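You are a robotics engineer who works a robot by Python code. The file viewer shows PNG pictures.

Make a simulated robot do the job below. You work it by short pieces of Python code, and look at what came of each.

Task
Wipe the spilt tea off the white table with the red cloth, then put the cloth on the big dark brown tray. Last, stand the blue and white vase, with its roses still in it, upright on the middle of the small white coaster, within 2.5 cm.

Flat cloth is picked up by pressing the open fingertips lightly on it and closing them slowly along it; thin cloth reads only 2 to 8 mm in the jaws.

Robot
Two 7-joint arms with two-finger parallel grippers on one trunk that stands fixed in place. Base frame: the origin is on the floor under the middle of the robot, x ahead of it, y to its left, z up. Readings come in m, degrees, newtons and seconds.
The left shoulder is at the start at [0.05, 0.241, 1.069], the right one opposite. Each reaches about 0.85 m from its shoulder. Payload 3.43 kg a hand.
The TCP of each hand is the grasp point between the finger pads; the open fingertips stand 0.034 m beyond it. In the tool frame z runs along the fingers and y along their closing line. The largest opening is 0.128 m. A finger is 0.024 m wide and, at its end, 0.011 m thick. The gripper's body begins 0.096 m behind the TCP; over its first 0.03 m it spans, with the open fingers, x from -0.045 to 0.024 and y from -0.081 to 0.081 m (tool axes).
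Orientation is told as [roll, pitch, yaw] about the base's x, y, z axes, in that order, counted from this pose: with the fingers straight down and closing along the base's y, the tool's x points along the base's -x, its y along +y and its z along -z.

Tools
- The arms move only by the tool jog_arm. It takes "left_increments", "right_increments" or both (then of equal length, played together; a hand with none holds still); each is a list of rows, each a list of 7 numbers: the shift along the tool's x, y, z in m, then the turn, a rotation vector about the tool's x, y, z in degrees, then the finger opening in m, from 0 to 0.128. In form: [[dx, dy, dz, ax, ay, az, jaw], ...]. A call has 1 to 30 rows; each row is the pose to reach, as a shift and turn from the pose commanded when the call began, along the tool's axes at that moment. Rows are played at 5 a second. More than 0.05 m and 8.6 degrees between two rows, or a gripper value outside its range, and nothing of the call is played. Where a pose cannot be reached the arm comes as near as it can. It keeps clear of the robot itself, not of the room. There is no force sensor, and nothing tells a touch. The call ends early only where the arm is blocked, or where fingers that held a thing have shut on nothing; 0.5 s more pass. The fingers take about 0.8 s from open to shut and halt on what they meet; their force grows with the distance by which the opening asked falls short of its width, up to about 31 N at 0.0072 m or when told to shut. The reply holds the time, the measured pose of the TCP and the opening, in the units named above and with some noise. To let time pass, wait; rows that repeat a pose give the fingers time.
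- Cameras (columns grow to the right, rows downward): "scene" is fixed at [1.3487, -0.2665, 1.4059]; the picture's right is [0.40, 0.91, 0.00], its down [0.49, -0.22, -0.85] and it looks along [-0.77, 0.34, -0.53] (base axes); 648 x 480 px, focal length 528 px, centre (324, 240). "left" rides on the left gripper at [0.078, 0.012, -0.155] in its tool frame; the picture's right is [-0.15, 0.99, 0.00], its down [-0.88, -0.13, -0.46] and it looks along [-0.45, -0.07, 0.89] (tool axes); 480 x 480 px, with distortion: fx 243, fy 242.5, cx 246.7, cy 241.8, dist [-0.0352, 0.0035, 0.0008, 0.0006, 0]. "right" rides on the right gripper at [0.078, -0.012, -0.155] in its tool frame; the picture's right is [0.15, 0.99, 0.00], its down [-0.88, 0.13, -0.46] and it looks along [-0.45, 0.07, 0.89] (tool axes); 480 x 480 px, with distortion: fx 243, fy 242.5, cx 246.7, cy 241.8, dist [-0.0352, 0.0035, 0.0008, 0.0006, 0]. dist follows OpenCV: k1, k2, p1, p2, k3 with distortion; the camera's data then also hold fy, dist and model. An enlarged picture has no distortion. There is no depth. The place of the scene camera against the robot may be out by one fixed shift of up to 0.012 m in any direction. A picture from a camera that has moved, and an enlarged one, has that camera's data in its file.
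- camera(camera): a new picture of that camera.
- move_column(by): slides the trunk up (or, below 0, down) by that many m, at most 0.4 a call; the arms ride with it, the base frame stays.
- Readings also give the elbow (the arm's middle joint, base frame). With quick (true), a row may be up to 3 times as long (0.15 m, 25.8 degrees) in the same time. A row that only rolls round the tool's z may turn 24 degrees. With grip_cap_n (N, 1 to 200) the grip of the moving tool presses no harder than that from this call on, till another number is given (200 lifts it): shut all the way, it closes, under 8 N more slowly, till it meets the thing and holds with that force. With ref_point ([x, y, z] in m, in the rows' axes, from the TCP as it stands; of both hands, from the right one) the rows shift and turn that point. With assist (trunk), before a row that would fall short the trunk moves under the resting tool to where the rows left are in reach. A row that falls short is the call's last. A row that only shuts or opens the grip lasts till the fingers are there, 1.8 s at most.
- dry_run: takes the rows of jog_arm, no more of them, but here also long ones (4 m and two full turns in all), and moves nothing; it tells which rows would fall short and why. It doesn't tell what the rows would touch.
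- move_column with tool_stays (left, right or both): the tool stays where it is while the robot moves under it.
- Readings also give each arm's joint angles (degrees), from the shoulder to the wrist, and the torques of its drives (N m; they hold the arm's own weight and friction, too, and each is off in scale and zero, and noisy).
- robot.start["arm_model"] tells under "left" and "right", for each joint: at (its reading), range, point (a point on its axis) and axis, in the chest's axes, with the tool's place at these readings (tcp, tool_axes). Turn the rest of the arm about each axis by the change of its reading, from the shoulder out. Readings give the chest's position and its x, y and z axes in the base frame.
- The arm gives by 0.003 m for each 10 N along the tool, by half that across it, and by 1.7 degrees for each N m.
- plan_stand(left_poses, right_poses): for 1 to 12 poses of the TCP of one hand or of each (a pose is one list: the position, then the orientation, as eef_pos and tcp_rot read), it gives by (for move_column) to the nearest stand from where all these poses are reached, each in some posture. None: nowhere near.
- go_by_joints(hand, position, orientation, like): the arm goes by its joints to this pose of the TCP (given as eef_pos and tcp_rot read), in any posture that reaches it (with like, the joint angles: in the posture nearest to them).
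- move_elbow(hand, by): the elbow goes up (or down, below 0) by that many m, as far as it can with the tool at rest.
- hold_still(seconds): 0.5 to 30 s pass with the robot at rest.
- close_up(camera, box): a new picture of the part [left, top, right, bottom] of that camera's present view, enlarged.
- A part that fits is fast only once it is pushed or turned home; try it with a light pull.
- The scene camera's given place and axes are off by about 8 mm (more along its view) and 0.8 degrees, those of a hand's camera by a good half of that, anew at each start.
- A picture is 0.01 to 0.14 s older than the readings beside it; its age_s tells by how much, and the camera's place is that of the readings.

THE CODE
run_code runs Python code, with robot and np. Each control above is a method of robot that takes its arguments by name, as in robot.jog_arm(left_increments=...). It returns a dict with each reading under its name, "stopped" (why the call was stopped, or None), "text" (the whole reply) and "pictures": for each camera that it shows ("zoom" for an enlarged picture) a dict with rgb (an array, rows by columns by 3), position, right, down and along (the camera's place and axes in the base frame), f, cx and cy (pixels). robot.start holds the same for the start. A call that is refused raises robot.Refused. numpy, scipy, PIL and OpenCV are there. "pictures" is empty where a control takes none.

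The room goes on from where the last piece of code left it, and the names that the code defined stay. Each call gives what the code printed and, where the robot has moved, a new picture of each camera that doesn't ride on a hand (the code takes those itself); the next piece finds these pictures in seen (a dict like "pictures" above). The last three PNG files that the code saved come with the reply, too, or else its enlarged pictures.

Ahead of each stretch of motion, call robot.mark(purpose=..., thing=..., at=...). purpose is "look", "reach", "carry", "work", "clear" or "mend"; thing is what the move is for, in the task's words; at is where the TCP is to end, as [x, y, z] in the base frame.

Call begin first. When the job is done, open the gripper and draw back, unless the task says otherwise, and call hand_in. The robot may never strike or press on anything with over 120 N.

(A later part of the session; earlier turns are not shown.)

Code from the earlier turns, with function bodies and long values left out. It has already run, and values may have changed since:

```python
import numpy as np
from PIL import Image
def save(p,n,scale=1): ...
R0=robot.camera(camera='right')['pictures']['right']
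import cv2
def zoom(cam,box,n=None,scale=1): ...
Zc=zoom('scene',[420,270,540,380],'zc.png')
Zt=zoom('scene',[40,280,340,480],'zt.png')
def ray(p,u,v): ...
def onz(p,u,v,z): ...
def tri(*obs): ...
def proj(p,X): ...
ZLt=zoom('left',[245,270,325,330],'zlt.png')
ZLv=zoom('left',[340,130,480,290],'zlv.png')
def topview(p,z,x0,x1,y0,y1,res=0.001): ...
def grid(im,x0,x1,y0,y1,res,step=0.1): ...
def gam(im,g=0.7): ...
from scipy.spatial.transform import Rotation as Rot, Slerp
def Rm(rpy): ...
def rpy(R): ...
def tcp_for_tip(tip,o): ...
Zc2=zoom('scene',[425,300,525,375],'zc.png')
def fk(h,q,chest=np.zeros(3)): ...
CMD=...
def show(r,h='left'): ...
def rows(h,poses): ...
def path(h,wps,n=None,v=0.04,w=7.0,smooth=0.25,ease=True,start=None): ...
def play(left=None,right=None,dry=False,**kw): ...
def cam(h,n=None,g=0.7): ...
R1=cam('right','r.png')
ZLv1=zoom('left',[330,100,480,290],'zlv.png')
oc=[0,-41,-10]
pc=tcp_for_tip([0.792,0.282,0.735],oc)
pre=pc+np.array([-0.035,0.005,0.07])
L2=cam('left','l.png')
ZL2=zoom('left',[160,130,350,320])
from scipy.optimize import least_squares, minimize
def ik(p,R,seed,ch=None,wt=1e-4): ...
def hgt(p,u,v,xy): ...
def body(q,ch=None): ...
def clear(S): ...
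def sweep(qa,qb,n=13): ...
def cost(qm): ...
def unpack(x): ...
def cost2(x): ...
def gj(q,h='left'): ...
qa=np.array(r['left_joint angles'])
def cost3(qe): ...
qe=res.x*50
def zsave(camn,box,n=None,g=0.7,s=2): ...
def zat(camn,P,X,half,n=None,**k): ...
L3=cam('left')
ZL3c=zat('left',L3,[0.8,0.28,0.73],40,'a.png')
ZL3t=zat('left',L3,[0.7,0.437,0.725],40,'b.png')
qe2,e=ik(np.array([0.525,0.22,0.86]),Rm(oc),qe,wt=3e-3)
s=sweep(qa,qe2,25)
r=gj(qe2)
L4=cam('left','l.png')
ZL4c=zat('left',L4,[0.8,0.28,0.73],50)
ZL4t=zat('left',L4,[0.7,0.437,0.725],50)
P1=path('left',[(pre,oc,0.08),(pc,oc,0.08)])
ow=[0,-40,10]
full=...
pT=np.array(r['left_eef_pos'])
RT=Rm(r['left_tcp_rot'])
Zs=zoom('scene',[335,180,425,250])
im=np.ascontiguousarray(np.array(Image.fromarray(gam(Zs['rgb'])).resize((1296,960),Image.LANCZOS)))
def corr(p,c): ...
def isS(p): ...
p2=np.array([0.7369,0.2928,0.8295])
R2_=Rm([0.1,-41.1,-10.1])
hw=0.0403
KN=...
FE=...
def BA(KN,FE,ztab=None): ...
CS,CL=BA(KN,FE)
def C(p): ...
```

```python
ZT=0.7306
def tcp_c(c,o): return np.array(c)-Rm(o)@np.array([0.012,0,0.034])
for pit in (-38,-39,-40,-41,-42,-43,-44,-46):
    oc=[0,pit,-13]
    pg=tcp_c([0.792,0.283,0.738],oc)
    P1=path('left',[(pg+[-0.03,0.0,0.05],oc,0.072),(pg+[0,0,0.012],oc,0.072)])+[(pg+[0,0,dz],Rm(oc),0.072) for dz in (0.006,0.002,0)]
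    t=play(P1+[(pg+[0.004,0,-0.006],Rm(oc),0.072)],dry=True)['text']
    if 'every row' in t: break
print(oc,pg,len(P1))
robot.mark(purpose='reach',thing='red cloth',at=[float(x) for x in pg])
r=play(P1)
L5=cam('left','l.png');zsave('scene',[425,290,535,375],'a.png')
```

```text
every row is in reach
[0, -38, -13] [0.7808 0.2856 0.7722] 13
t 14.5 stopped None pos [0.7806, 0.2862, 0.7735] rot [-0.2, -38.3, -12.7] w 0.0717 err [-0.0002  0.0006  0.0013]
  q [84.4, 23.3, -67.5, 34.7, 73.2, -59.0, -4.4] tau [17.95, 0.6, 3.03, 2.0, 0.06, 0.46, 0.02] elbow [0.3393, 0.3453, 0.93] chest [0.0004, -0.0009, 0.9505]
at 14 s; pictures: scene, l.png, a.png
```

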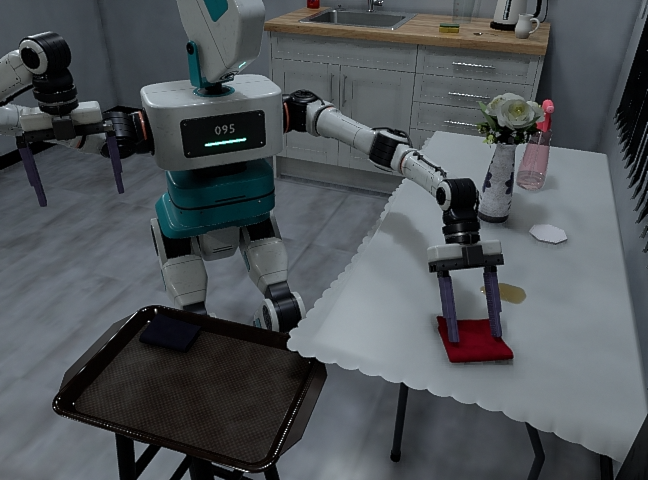

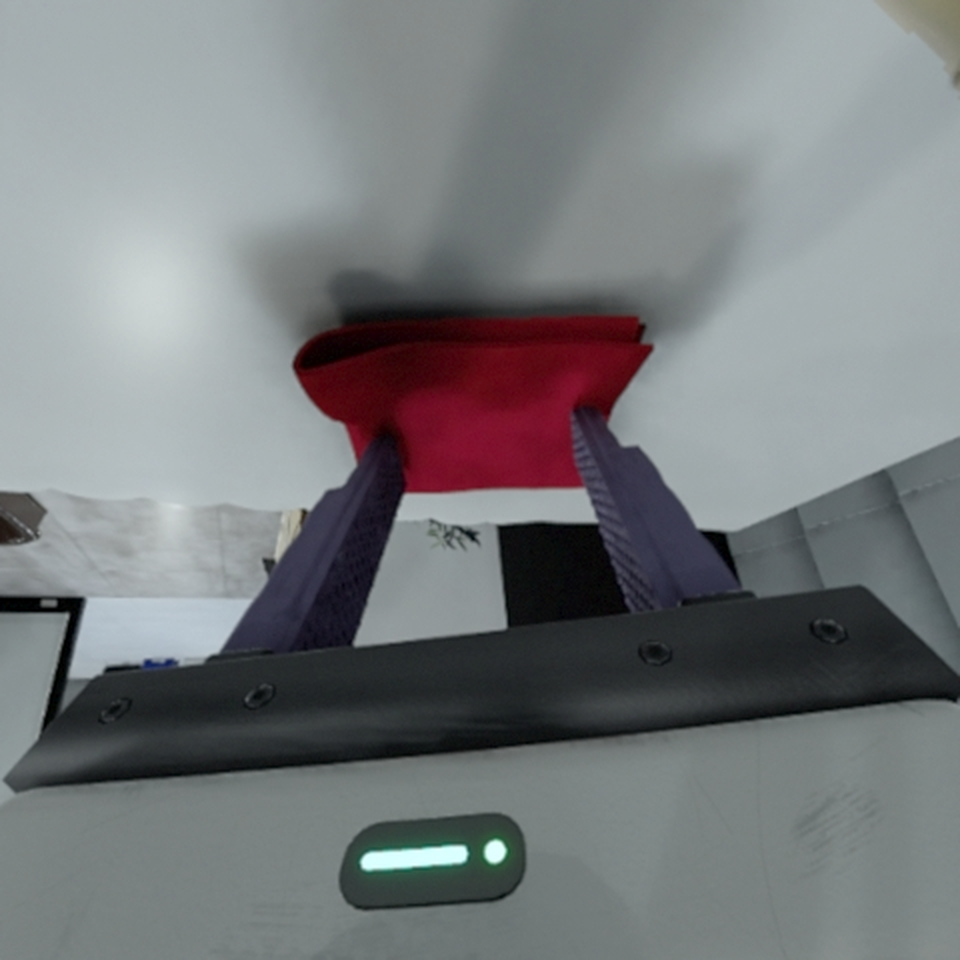

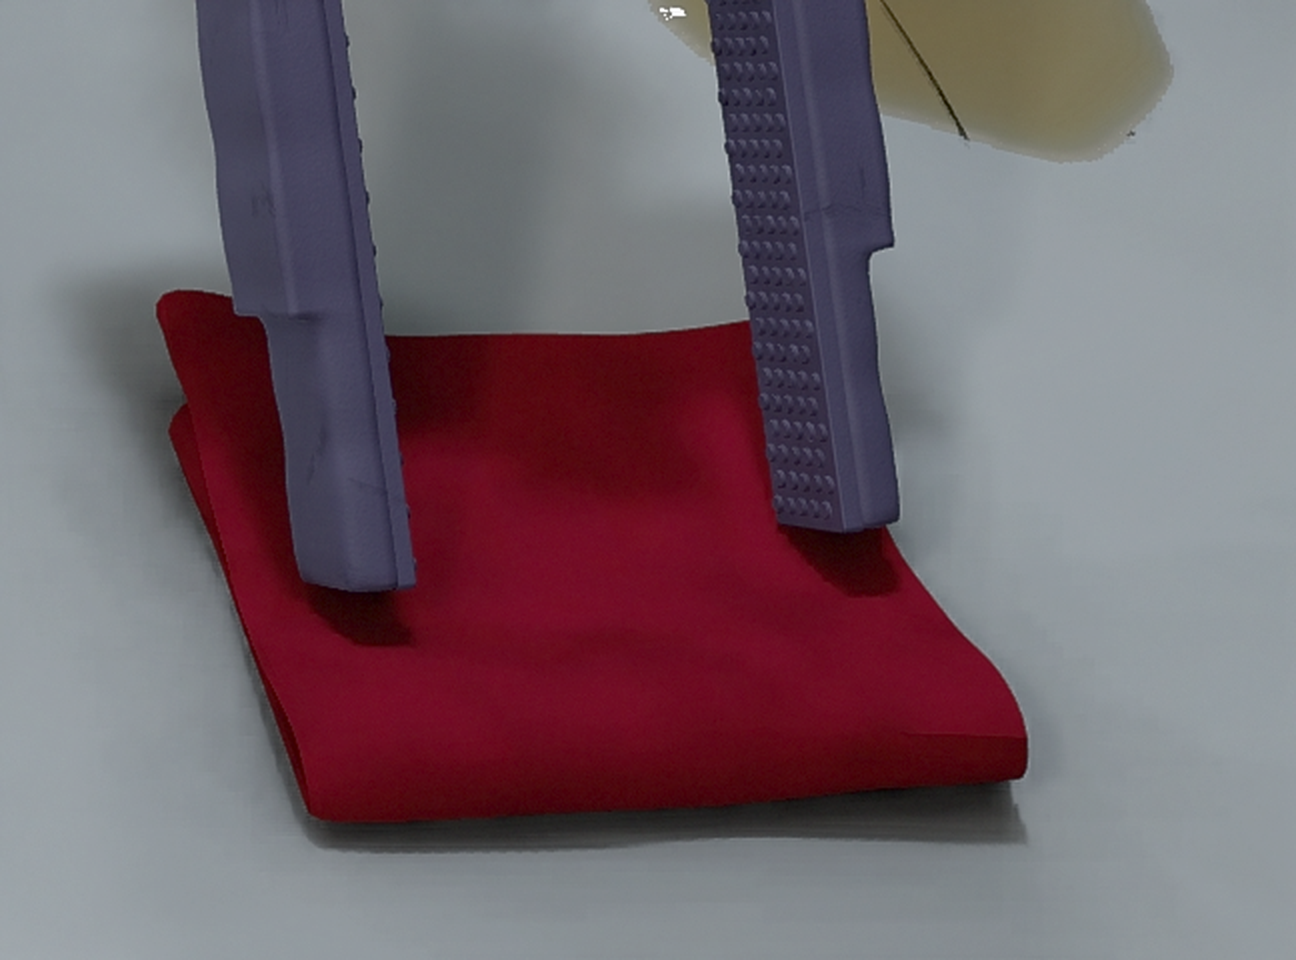

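```python
pg2=pg+[0,0,-0.002]
P=[(pg2,Rm(oc),0.072)]+[(pg2,Rm(oc),float(j)) for j in np.linspace(0.066,0.0,12)]
r=play(P)
L6=cam('left','l.png');zsave('scene',[425,290,535,375],'a.png');zsave('left',[160,130,330,300],'b.png')
```

```text
t 19.4 stopped None pos [0.7802, 0.285, 0.7745] rot [-0.5, -38.6, -12.7] w 0.0118 err [-0.0006 -0.0006  0.0043]
  q [84.1, 23.7, -67.2, 35.5, 73.1, -58.8, -4.2] tau [15.95, 1.3, 2.73, 1.19, -0.11, 0.03, -0.12] elbow [0.3377, 0.3502, 0.9276] chest [0.0001, -0.0009, 0.9505]
at 19 s; pictures: scene, l.png, a.png, b.png
```

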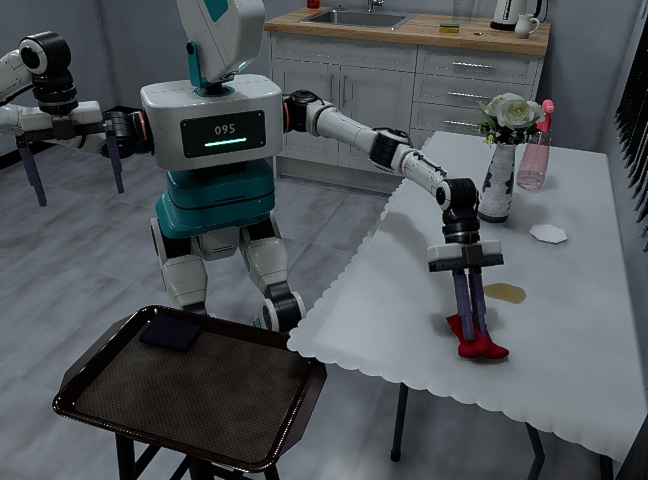

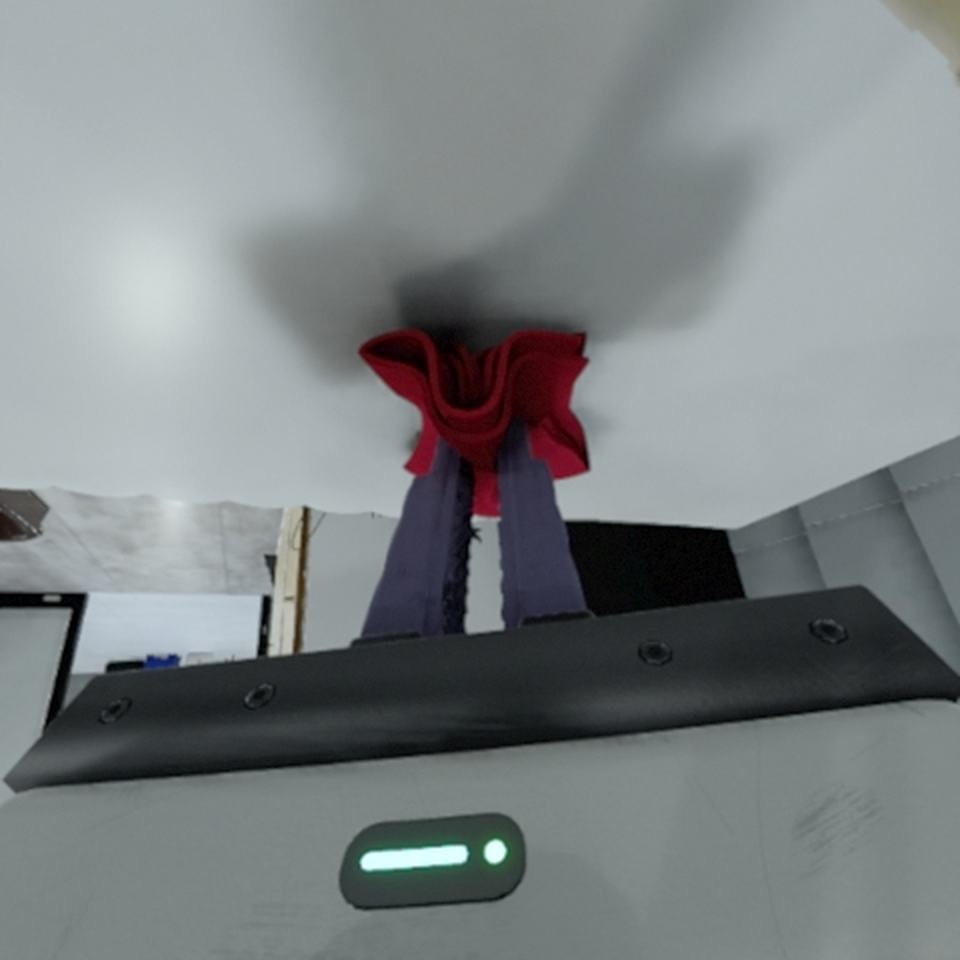

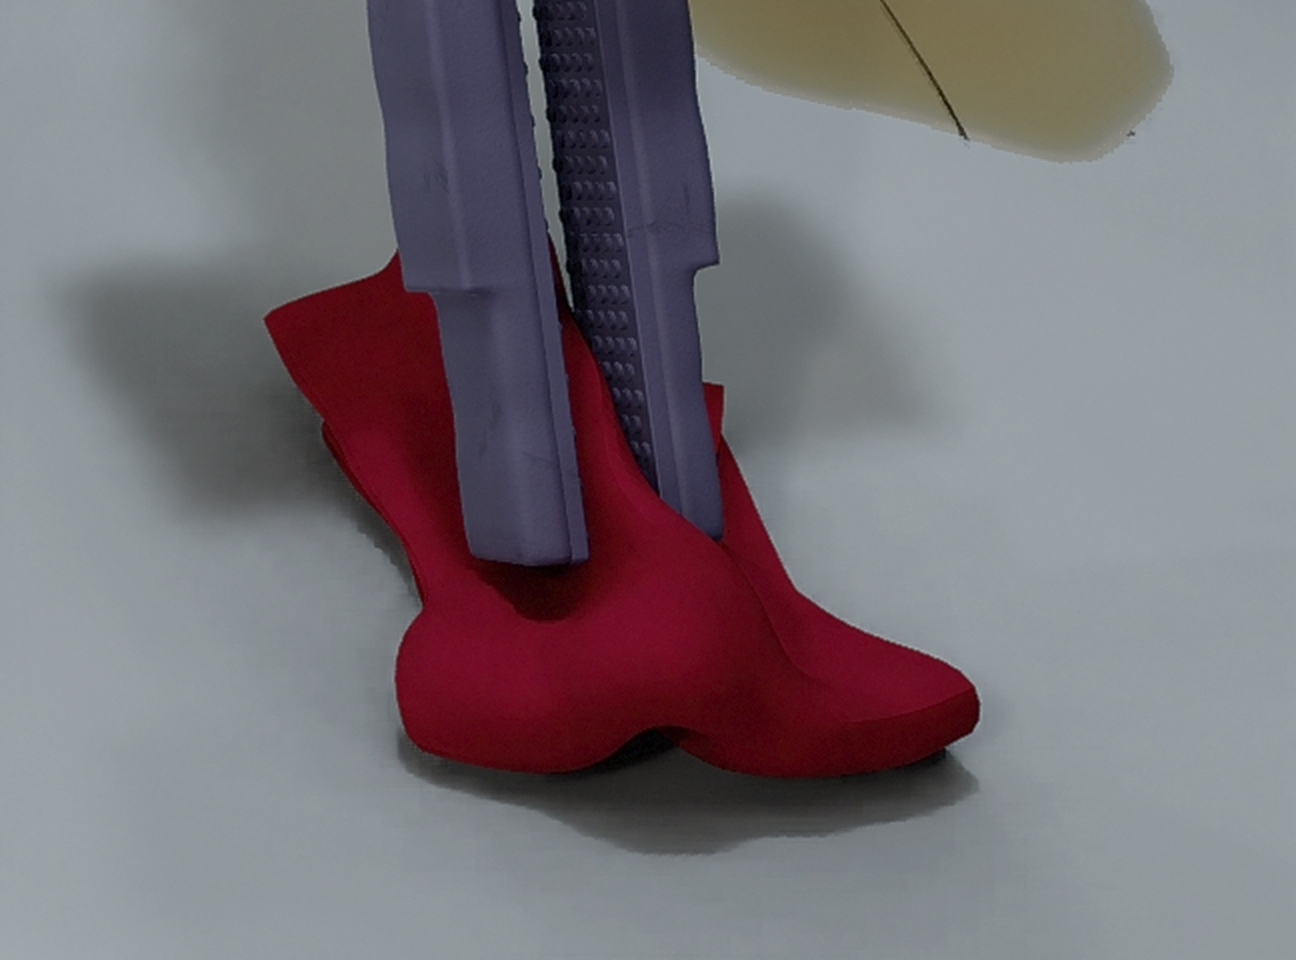

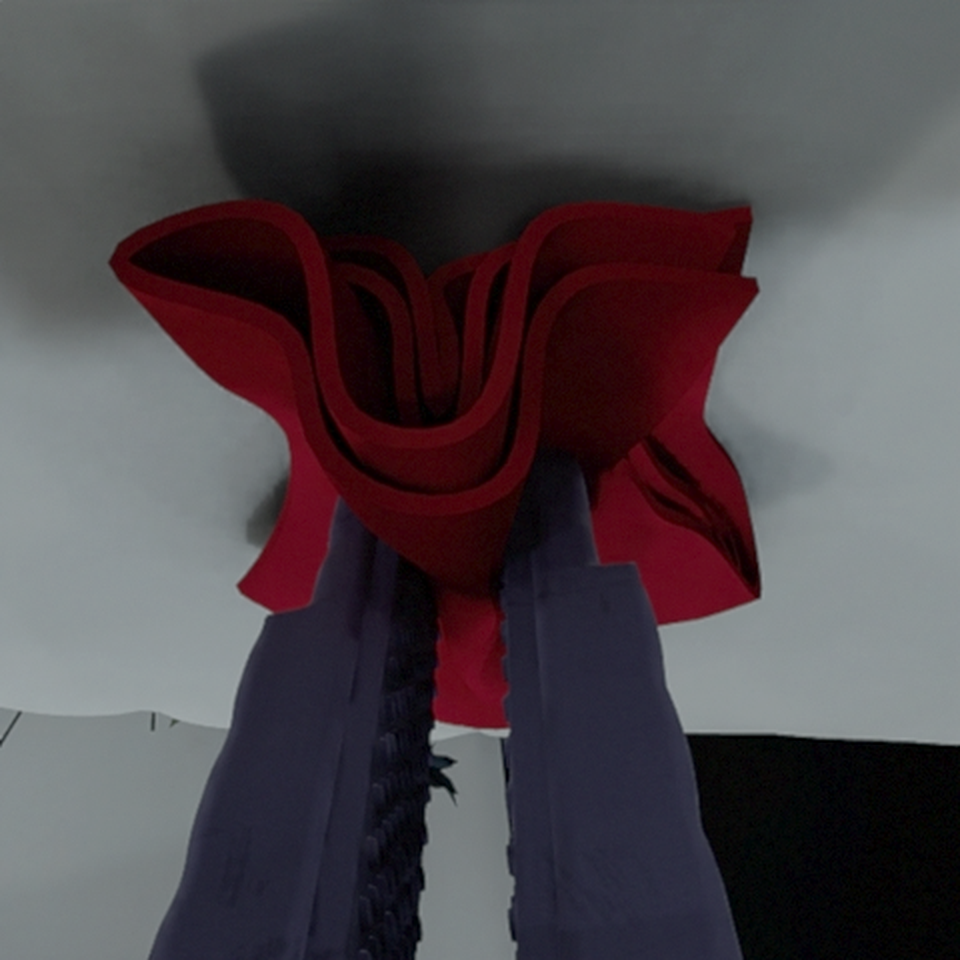

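```python
def simq(P,q):
    out=[]
    for p,R,j in P:
        q,e=ik(p,R,q,wt=1e-3);out.append((q,e,clear(body(q)[0])))
    return out
qn=np.array(r['left_joint angles'])
m=((Zc['rgb'][...,0].astype(int)-Zc['rgb'][...,2])>5)&(Zc['rgb'][...,1]>45);m[180:]=0
cn=max(cv2.findContours(m.astype(np.uint8),cv2.RETR_EXTERNAL,cv2.CHAIN_APPROX_NONE)[0],key=len)[:,0]
TEA=np.array([onz(C(Zc),u,v,ZT) for u,v in cn[::25]]);print(TEA[:,:2].T)
for yaw in (20,30,40,50,60):
    ow=[0,-38,yaw]
    W=[(0.68,0.36),(0.70,0.495),(0.665,0.48),(0.73,0.48)]
    P=path('left',[(tcp_c([x,y,0.738],ow),ow,0) for x,y in W])
    o=simq(P,qn);print(yaw,min(x[2][0] for x in o),max(x[1] for x in o),o[-1][0]);play(P,dry=True)
```

```text
[[0.6615 0.66   0.6586 0.6591 0.6699 0.6824 0.6952 0.7036 0.7107 0.7195
  0.7289 0.7347 0.7286 0.7146 0.6973 0.6868 0.6774 0.6686 0.6618]
 [0.4504 0.4362 0.422  0.4064 0.4011 0.3962 0.4009 0.409  0.4181 0.4256
  0.4325 0.4425 0.461  0.4776 0.4835 0.4771 0.4695 0.4613 0.4514]]
20 0.022276962868030374 0.0015342988380532352 [ 81.5328  44.1416 -69.7051  53.0199  58.3511 -63.9628  29.9157]
every row is in reach
30 0.03658812681282405 0.0014543487744711901 [ 82.7181  40.7731 -71.5648  51.3543  52.4006 -67.7806  42.2915]
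every row is in reach
40 0.050440524866592444 0.0014358397856463591 [ 84.1275  35.9922 -73.162   46.4661  47.9378 -71.684   52.2721]
every row is in reach
50 0.06699104039626999 0.001512469164866945 [ 85.8472  29.4248 -74.5544  37.2754  44.8092 -74.6071  59.7787]
every row is in reach
60 0.08373812382373863 0.007101668238471102 [ 88.546   18.1486 -75.5835  17.471   42.9665 -73.6254  62.86  ]
every row is in reach
at 19 s; pictures: scene
```

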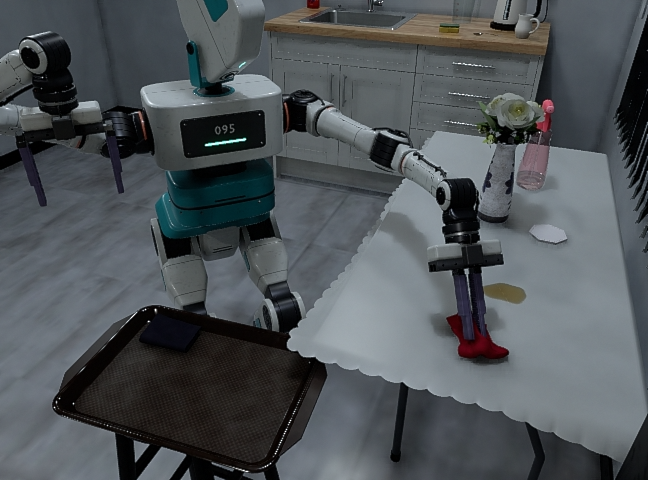

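```python
ow=[0,-38,45];ZW=0.7375
ps=tcp_c([0.68,0.365,ZW],ow)
P=path('left',[(pg2+[-0.012,0.003,0.03],[0,-38,-8],0),(ps+[0.004,-0.012,0.03],[0,-38,42],0),(ps+[0,0,0.004],ow,0)],v=0.025,w=7.5)+[(ps,Rm(ow),0)]
print(len(P))
robot.mark(purpose='carry',thing='red cloth',at=[float(x) for x in ps])
r=play(P)
L7=cam('left','l.png');zsave('scene',[425,250,555,345],'a.png')
```

```text
13
t 22.4 stopped None pos [0.67, 0.3574, 0.774] rot [-0.3, -38.5, 45.0] w 0.0111 err [-0.0019  0.0005  0.0023]
  q [85.6, 36.4, -80.3, 72.1, 46.7, -88.1, 78.9] tau [13.71, 1.31, 3.99, 0.26, 0.02, -0.4, 0.08] elbow [0.3113, 0.4075, 0.9327] chest [-0.001, -0.0001, 0.9478]
at 22 s; pictures: scene, l.png, a.png
```

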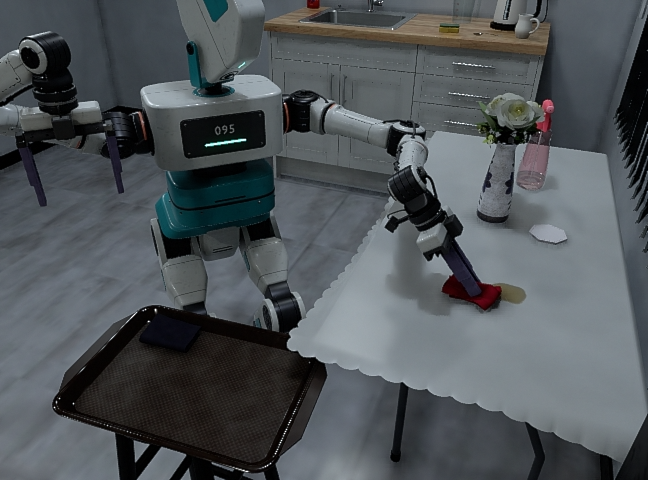

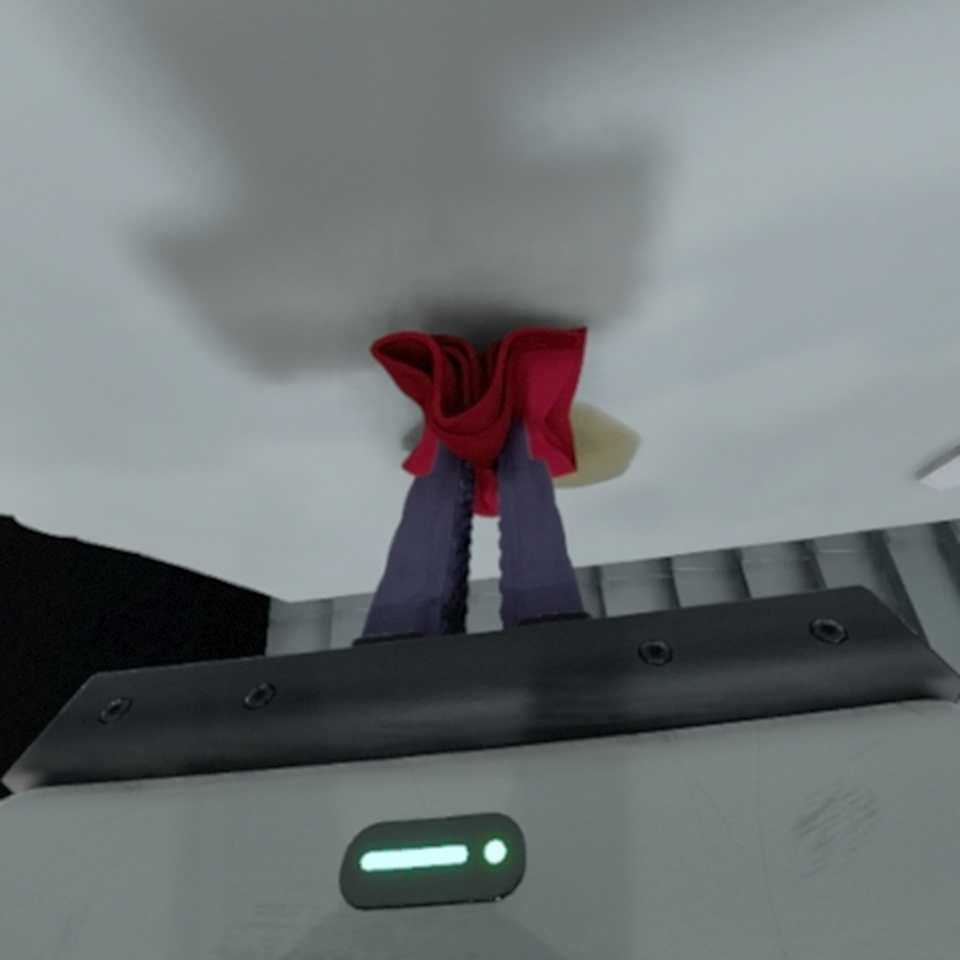

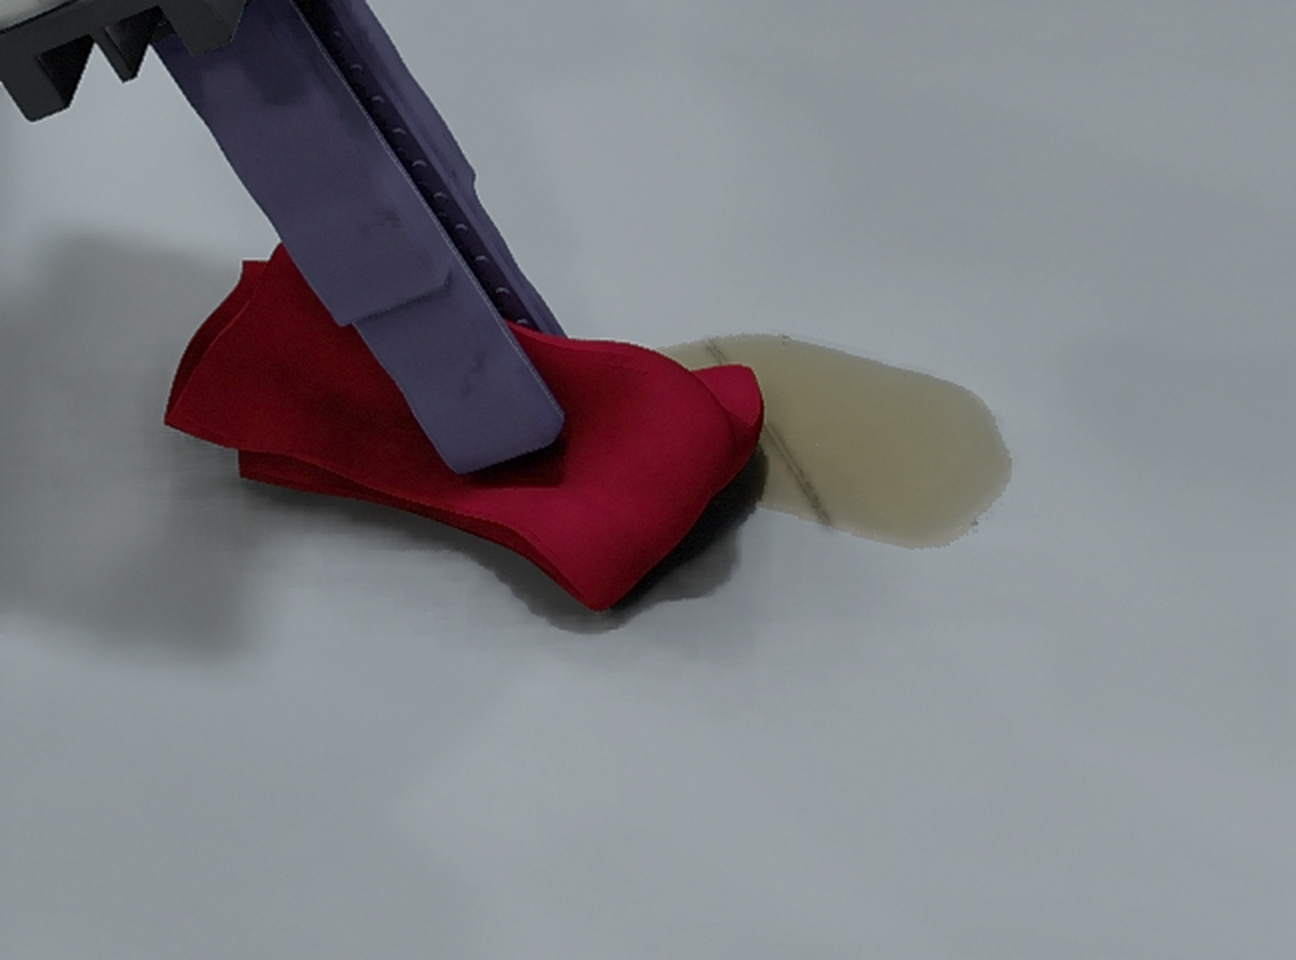

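```python
ZW=0.7368
def wipe(W,v=0.013):
    P=path('left',[(tcp_c([x,y,ZW],ow),ow,0) for x,y in W],v=v)
    print(len(P));t=play(P,dry=True)['text'];assert 'every row' in t
    robot.mark(purpose='work',thing='spilt tea',at=[float(x) for x in P[-1][0]])
    return play(P)
r=wipe([(0.676,0.41),(0.679,0.46),(0.697,0.492),(0.718,0.468),(0.716,0.43),(0.695,0.38),(0.682,0.35)])
L8=cam('left','l.png');Z8=zsave('scene',[425,250,555,345],'a.png')
```

```text
25
every row is in reach
t 27.6 stopped None pos [0.674, 0.3434, 0.7745] rot [0.0, -38.7, 45.3] w 0.011 err [0.0001 0.0015 0.0035]
  q [85.6, 34.3, -80.5, 70.8, 46.2, -88.7, 79.8] tau [13.66, -1.37, 4.65, 0.92, 0.62, -0.11, 0.08] elbow [0.3161, 0.3981, 0.9326] chest [-0.001, 0.0, 0.948]
at 28 s; pictures: scene, l.png, a.png
```

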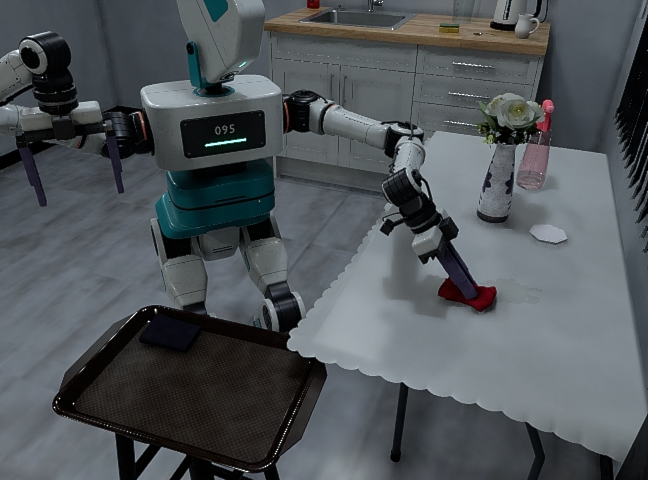

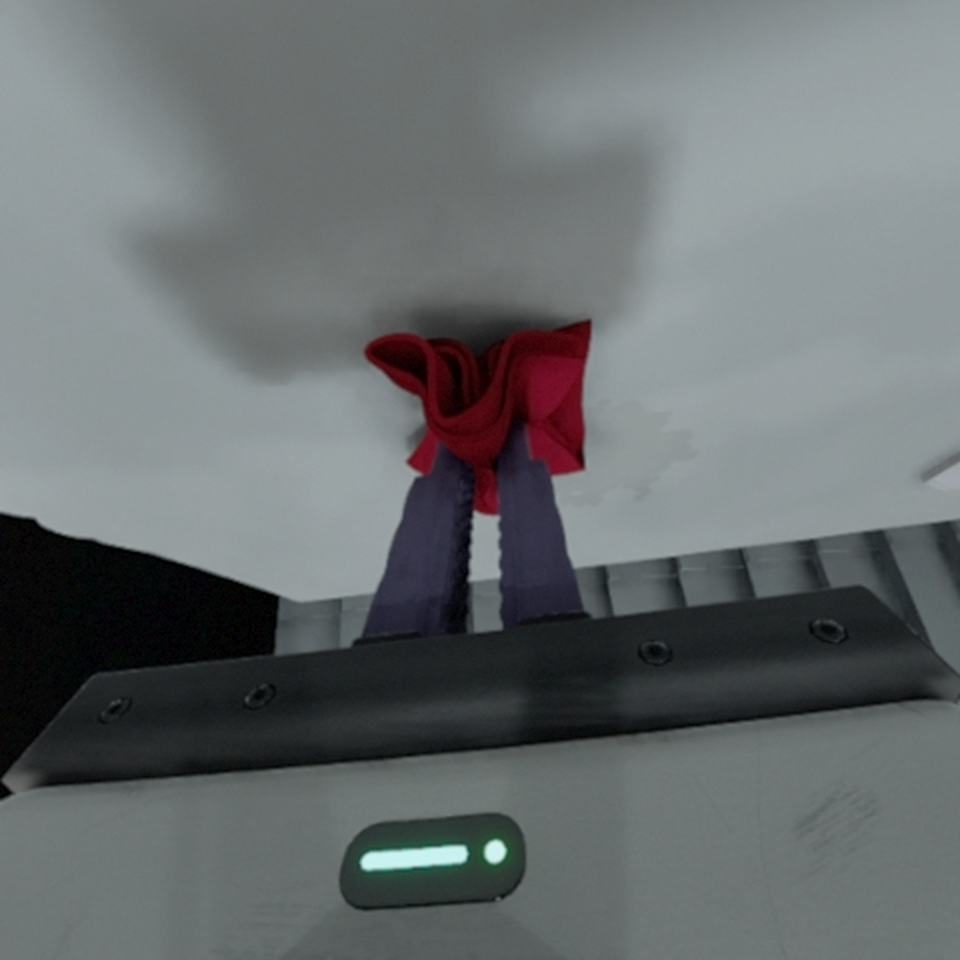

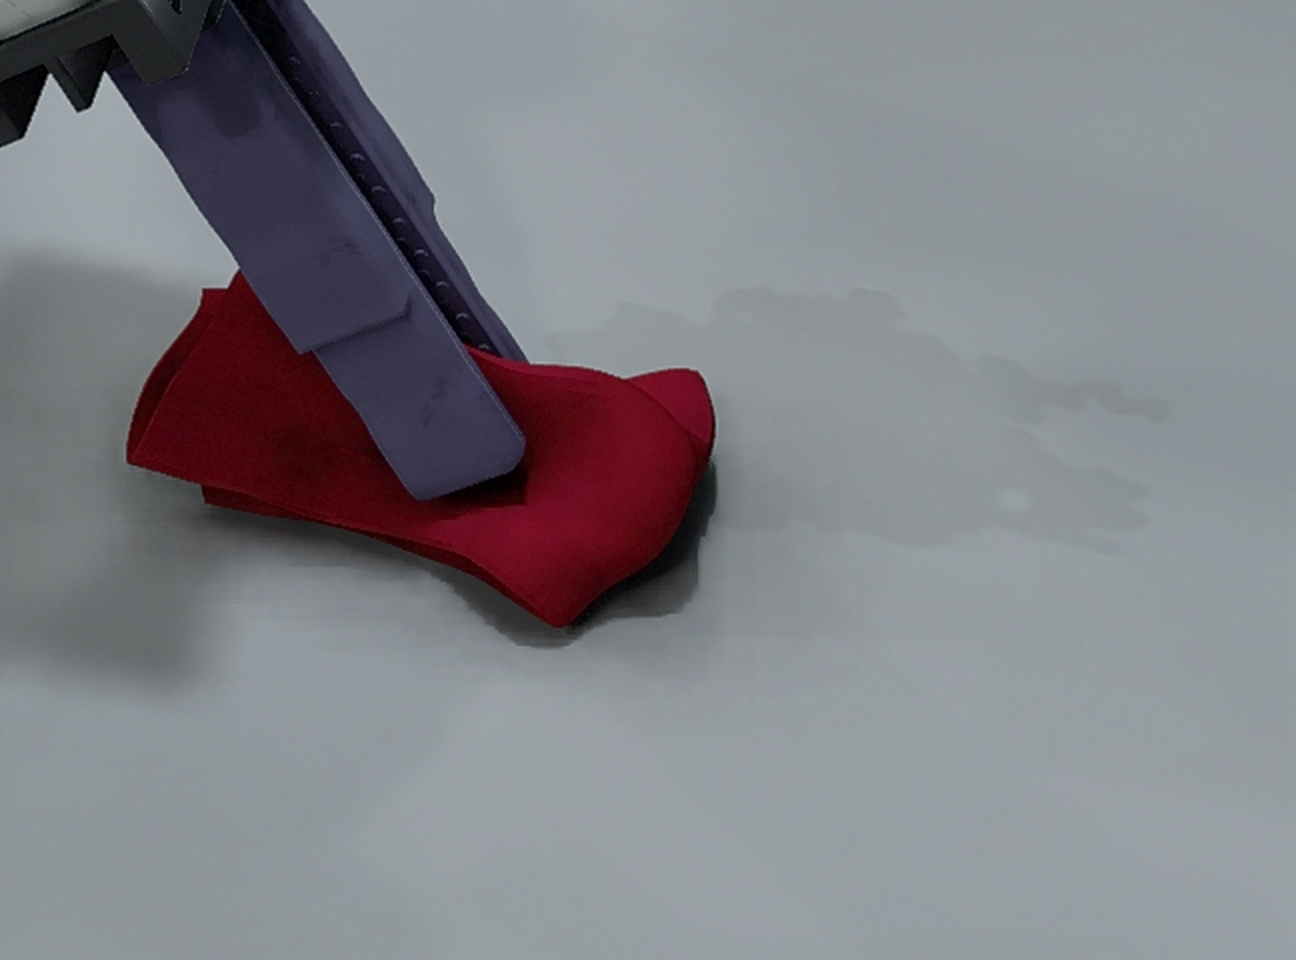

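```python
def film(n,box=[440,255,570,335],N=4):
    ps_=[zoom('scene',box) for _ in range(N)]
    p=dict(C(ps_[0]));p['rgb']=np.mean([x['rgb'] for x in ps_],0).astype(np.float32)
    B=(0.58,0.82,0.30,0.60,0.0003)
    t=cv2.GaussianBlur(topview(p,ZT,*B),(0,0),2)
    med=np.median(t[t[...,1]>40],0)
    a=np.clip((t-med)*9+128,0,255).astype(np.uint8)
    a=grid(a,*B,step=0.05)
    pts=np.array([[(B[3]-y)/B[4],(B[1]-x)/B[4]] for x,y,_ in TEA],np.int32)
    for q in pts: cv2.circle(a,tuple(map(int,q)),2,(255,0,255),-1)
    Image.fromarray(a).save(n);return t
F1=film('a.png')
zsave('left',[265,180,365,270],'b.png',g=1)
```

```text
at 28 s; pictures: a.png, b.png
```

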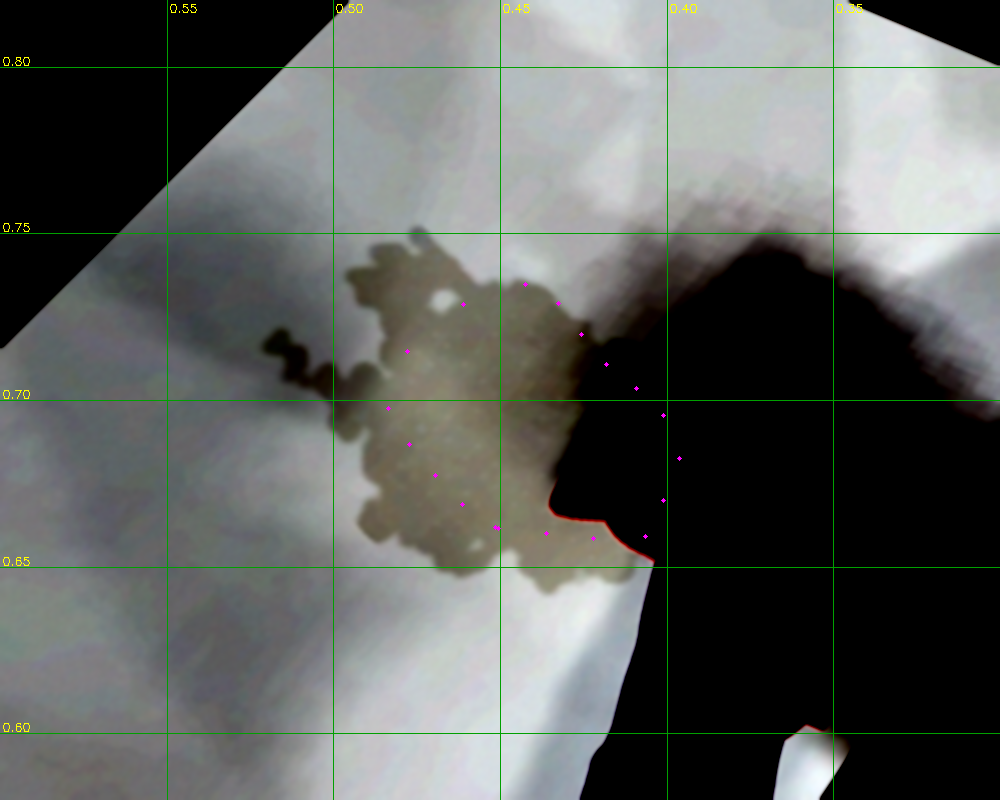

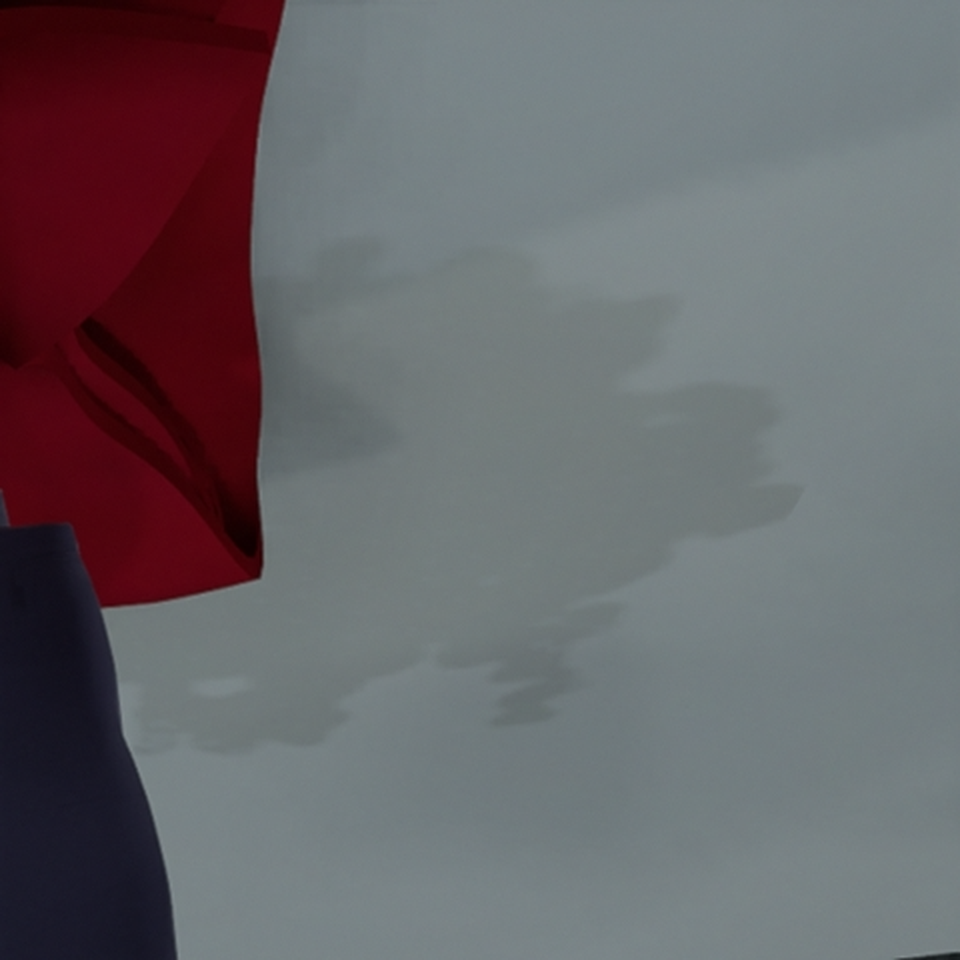

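```python
W=[(0.66,0.39),(0.657,0.44),(0.668,0.482),(0.712,0.512),(0.74,0.48),(0.725,0.43),(0.70,0.395),(0.683,0.42),(0.688,0.475),(0.71,0.475),(0.695,0.40),(0.68,0.345)]
P=path('left',[(tcp_c([x,y,ZW],ow),ow,0) for x,y in W],v=0.021)
o=simq(P,np.array(r['left_joint angles']));c=min(x[2][0] for x in o);print(len(P),c)
assert c>0.04
r=wipe(W,v=0.021)
F2=film('a.png');Z9=zsave('scene',[425,250,555,345],'b.png');zsave('left',[265,180,365,270],'c.png',g=1)
```

```text
30 0.0553506224525542
30
every row is in reach
t 34.0 stopped None pos [0.6727, 0.3401, 0.7739] rot [-0.1, -38.7, 45.3] w 0.011 err [0.0008 0.0032 0.0029]
  q [86.5, 34.2, -81.4, 71.6, 46.9, -89.3, 80.6] tau [13.23, -1.12, 4.5, 1.09, 0.88, 0.14, 0.05] elbow [0.3166, 0.3981, 0.93] chest [0.0006, 0.0005, 0.944]
at 34 s; pictures: scene, a.png, b.png, c.png
```

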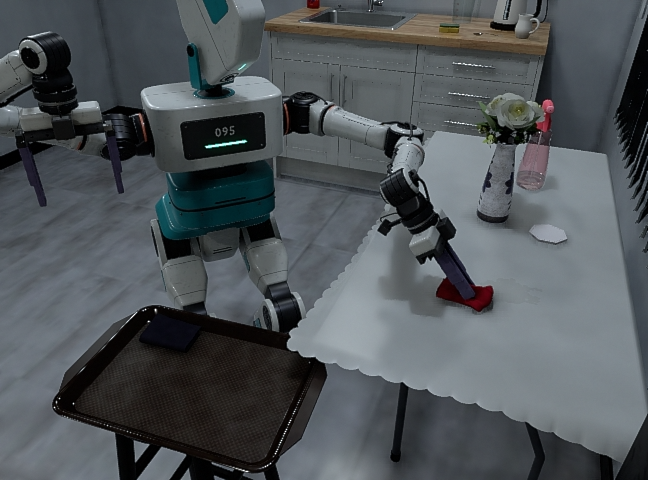

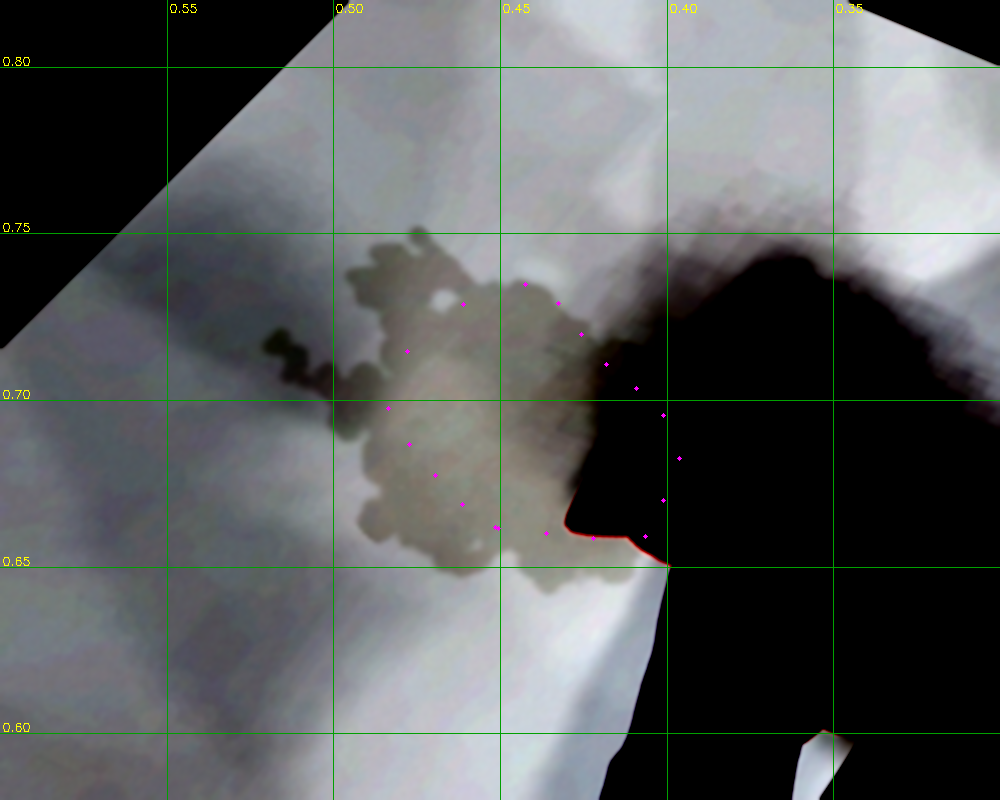

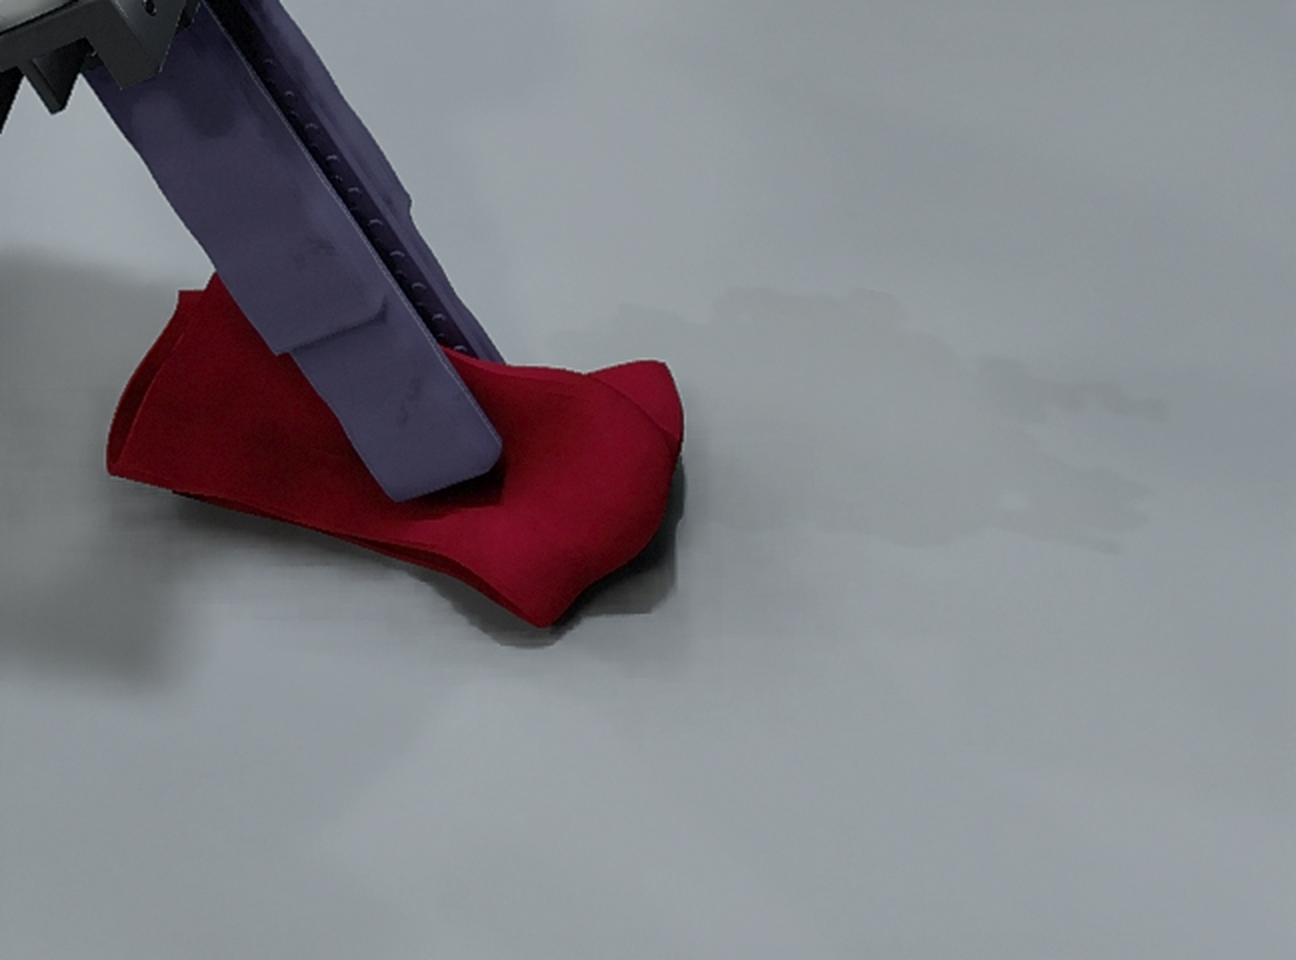

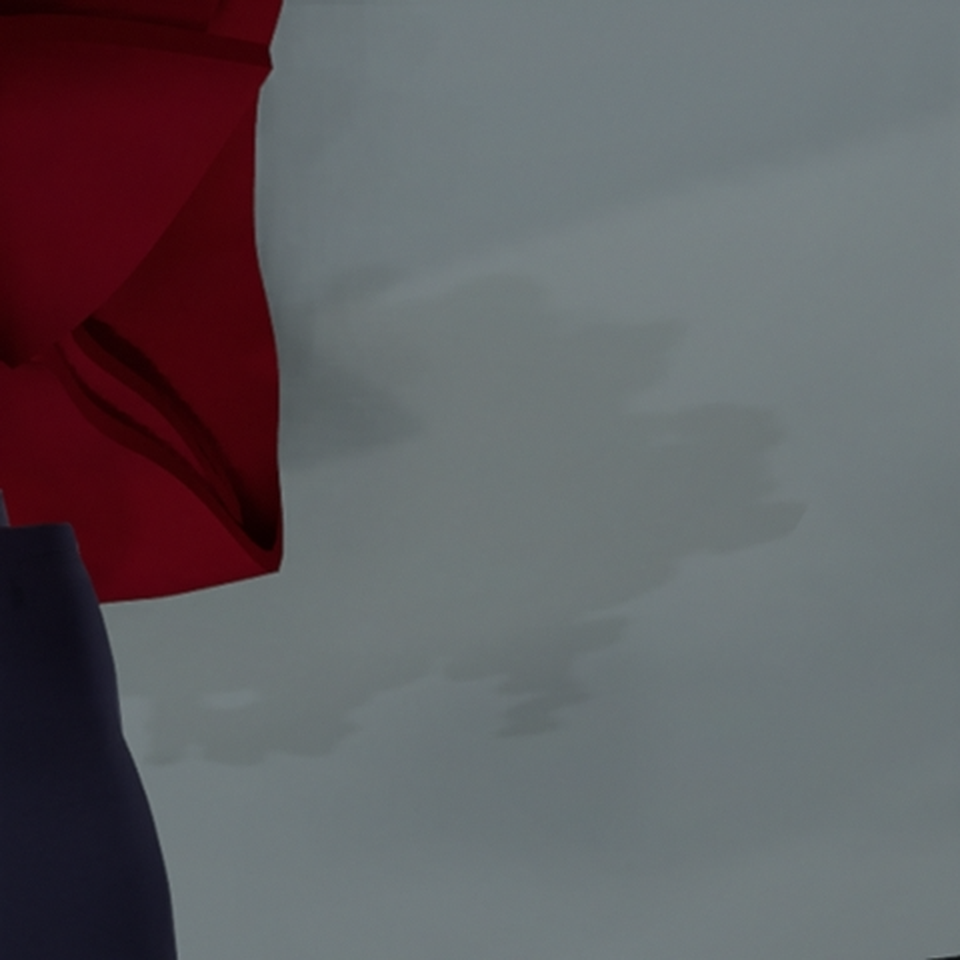

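```python
print('navy', tri((C(Zt),215,178),(R1,54,160),(R0,93,151)), tri((C(Zt),316,198),(R1,104.5,203),(R0,132,187)), tri((C(Zt),349,149),(R1,124.5,177)))
print('tray floor corner glint', tri((C(Zt),73,317),(R1,4.5,220),(R0,42,206)))
print('tray',[onz(C(Zt),u,v,0.66) for u,v in [(75,325),(250,125),(585,215),(475,440)]])
ot=[0,-38,-25]
pt=tcp_c([0.642,-0.172,0.725],ot)
p0=CMD['left'][0]
P=path('left',[(p0+[-0.003,-0.015,0.06],[0,-38,42],0),(tcp_c([0.65,0.0,0.81],[0,-38,-10]),[0,-38,-10],0),(tcp_c([0.642,-0.16,0.80],ot),ot,0),(pt,ot,0)],v=0.038)
print(len(P));t=play(P+[(pt+[0,0,-0.07],Rm(ot),0)],dry=True)['text'];assert 'every row' in t
robot.mark(purpose='carry',thing='red cloth',at=[float(pt[0]),float(pt[1]),0.705])
r=play(P)
L10=cam('left','l.png');F3=film('a.png');Z10=zsave('scene',[120,290,340,450],'b.png',g=0.55)
```

```text
navy (array([ 0.4698, -0.2928,  0.6696]), [0.005254855785437295, 0.0029454412760733994, 0.002331810978524174]) (array([ 0.538 , -0.2105,  0.6724]), [0.004067442825395069, 0.002714907801497528, 0.001471297900810153]) (array([ 0.4832, -0.1677,  0.6723]), [0.0037534352118412215, 0.0037534352118412774])
tray floor corner glint (array([ 0.6052, -0.4189,  0.6797]), [0.005557933424892116, 0.007900594956882171, 0.01077521325227052])
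tray [array([ 0.5987, -0.4162,  0.66  ]), array([ 0.3975, -0.2465,  0.66  ]), array([0.6447, 0.0168, 0.66  ]), array([ 0.8284, -0.1471,  0.66  ])]
19
every row is in reach
t 38.3 stopped None pos [0.6313, -0.1668, 0.7574] rot [0.0, -38.1, -24.8] w 0.0112 err [-0.0003  0.0003 -0.0018]
  q [85.6, -12.9, -81.9, 51.0, 55.9, -64.9, 43.2] tau [17.03, -0.37, 5.02, 1.49, -0.41, 0.71, -0.22] elbow [0.347, 0.1536, 0.9246] chest [0.001, 0.0006, 0.9443]
at 39 s; pictures: scene, l.png, a.png, b.png
```

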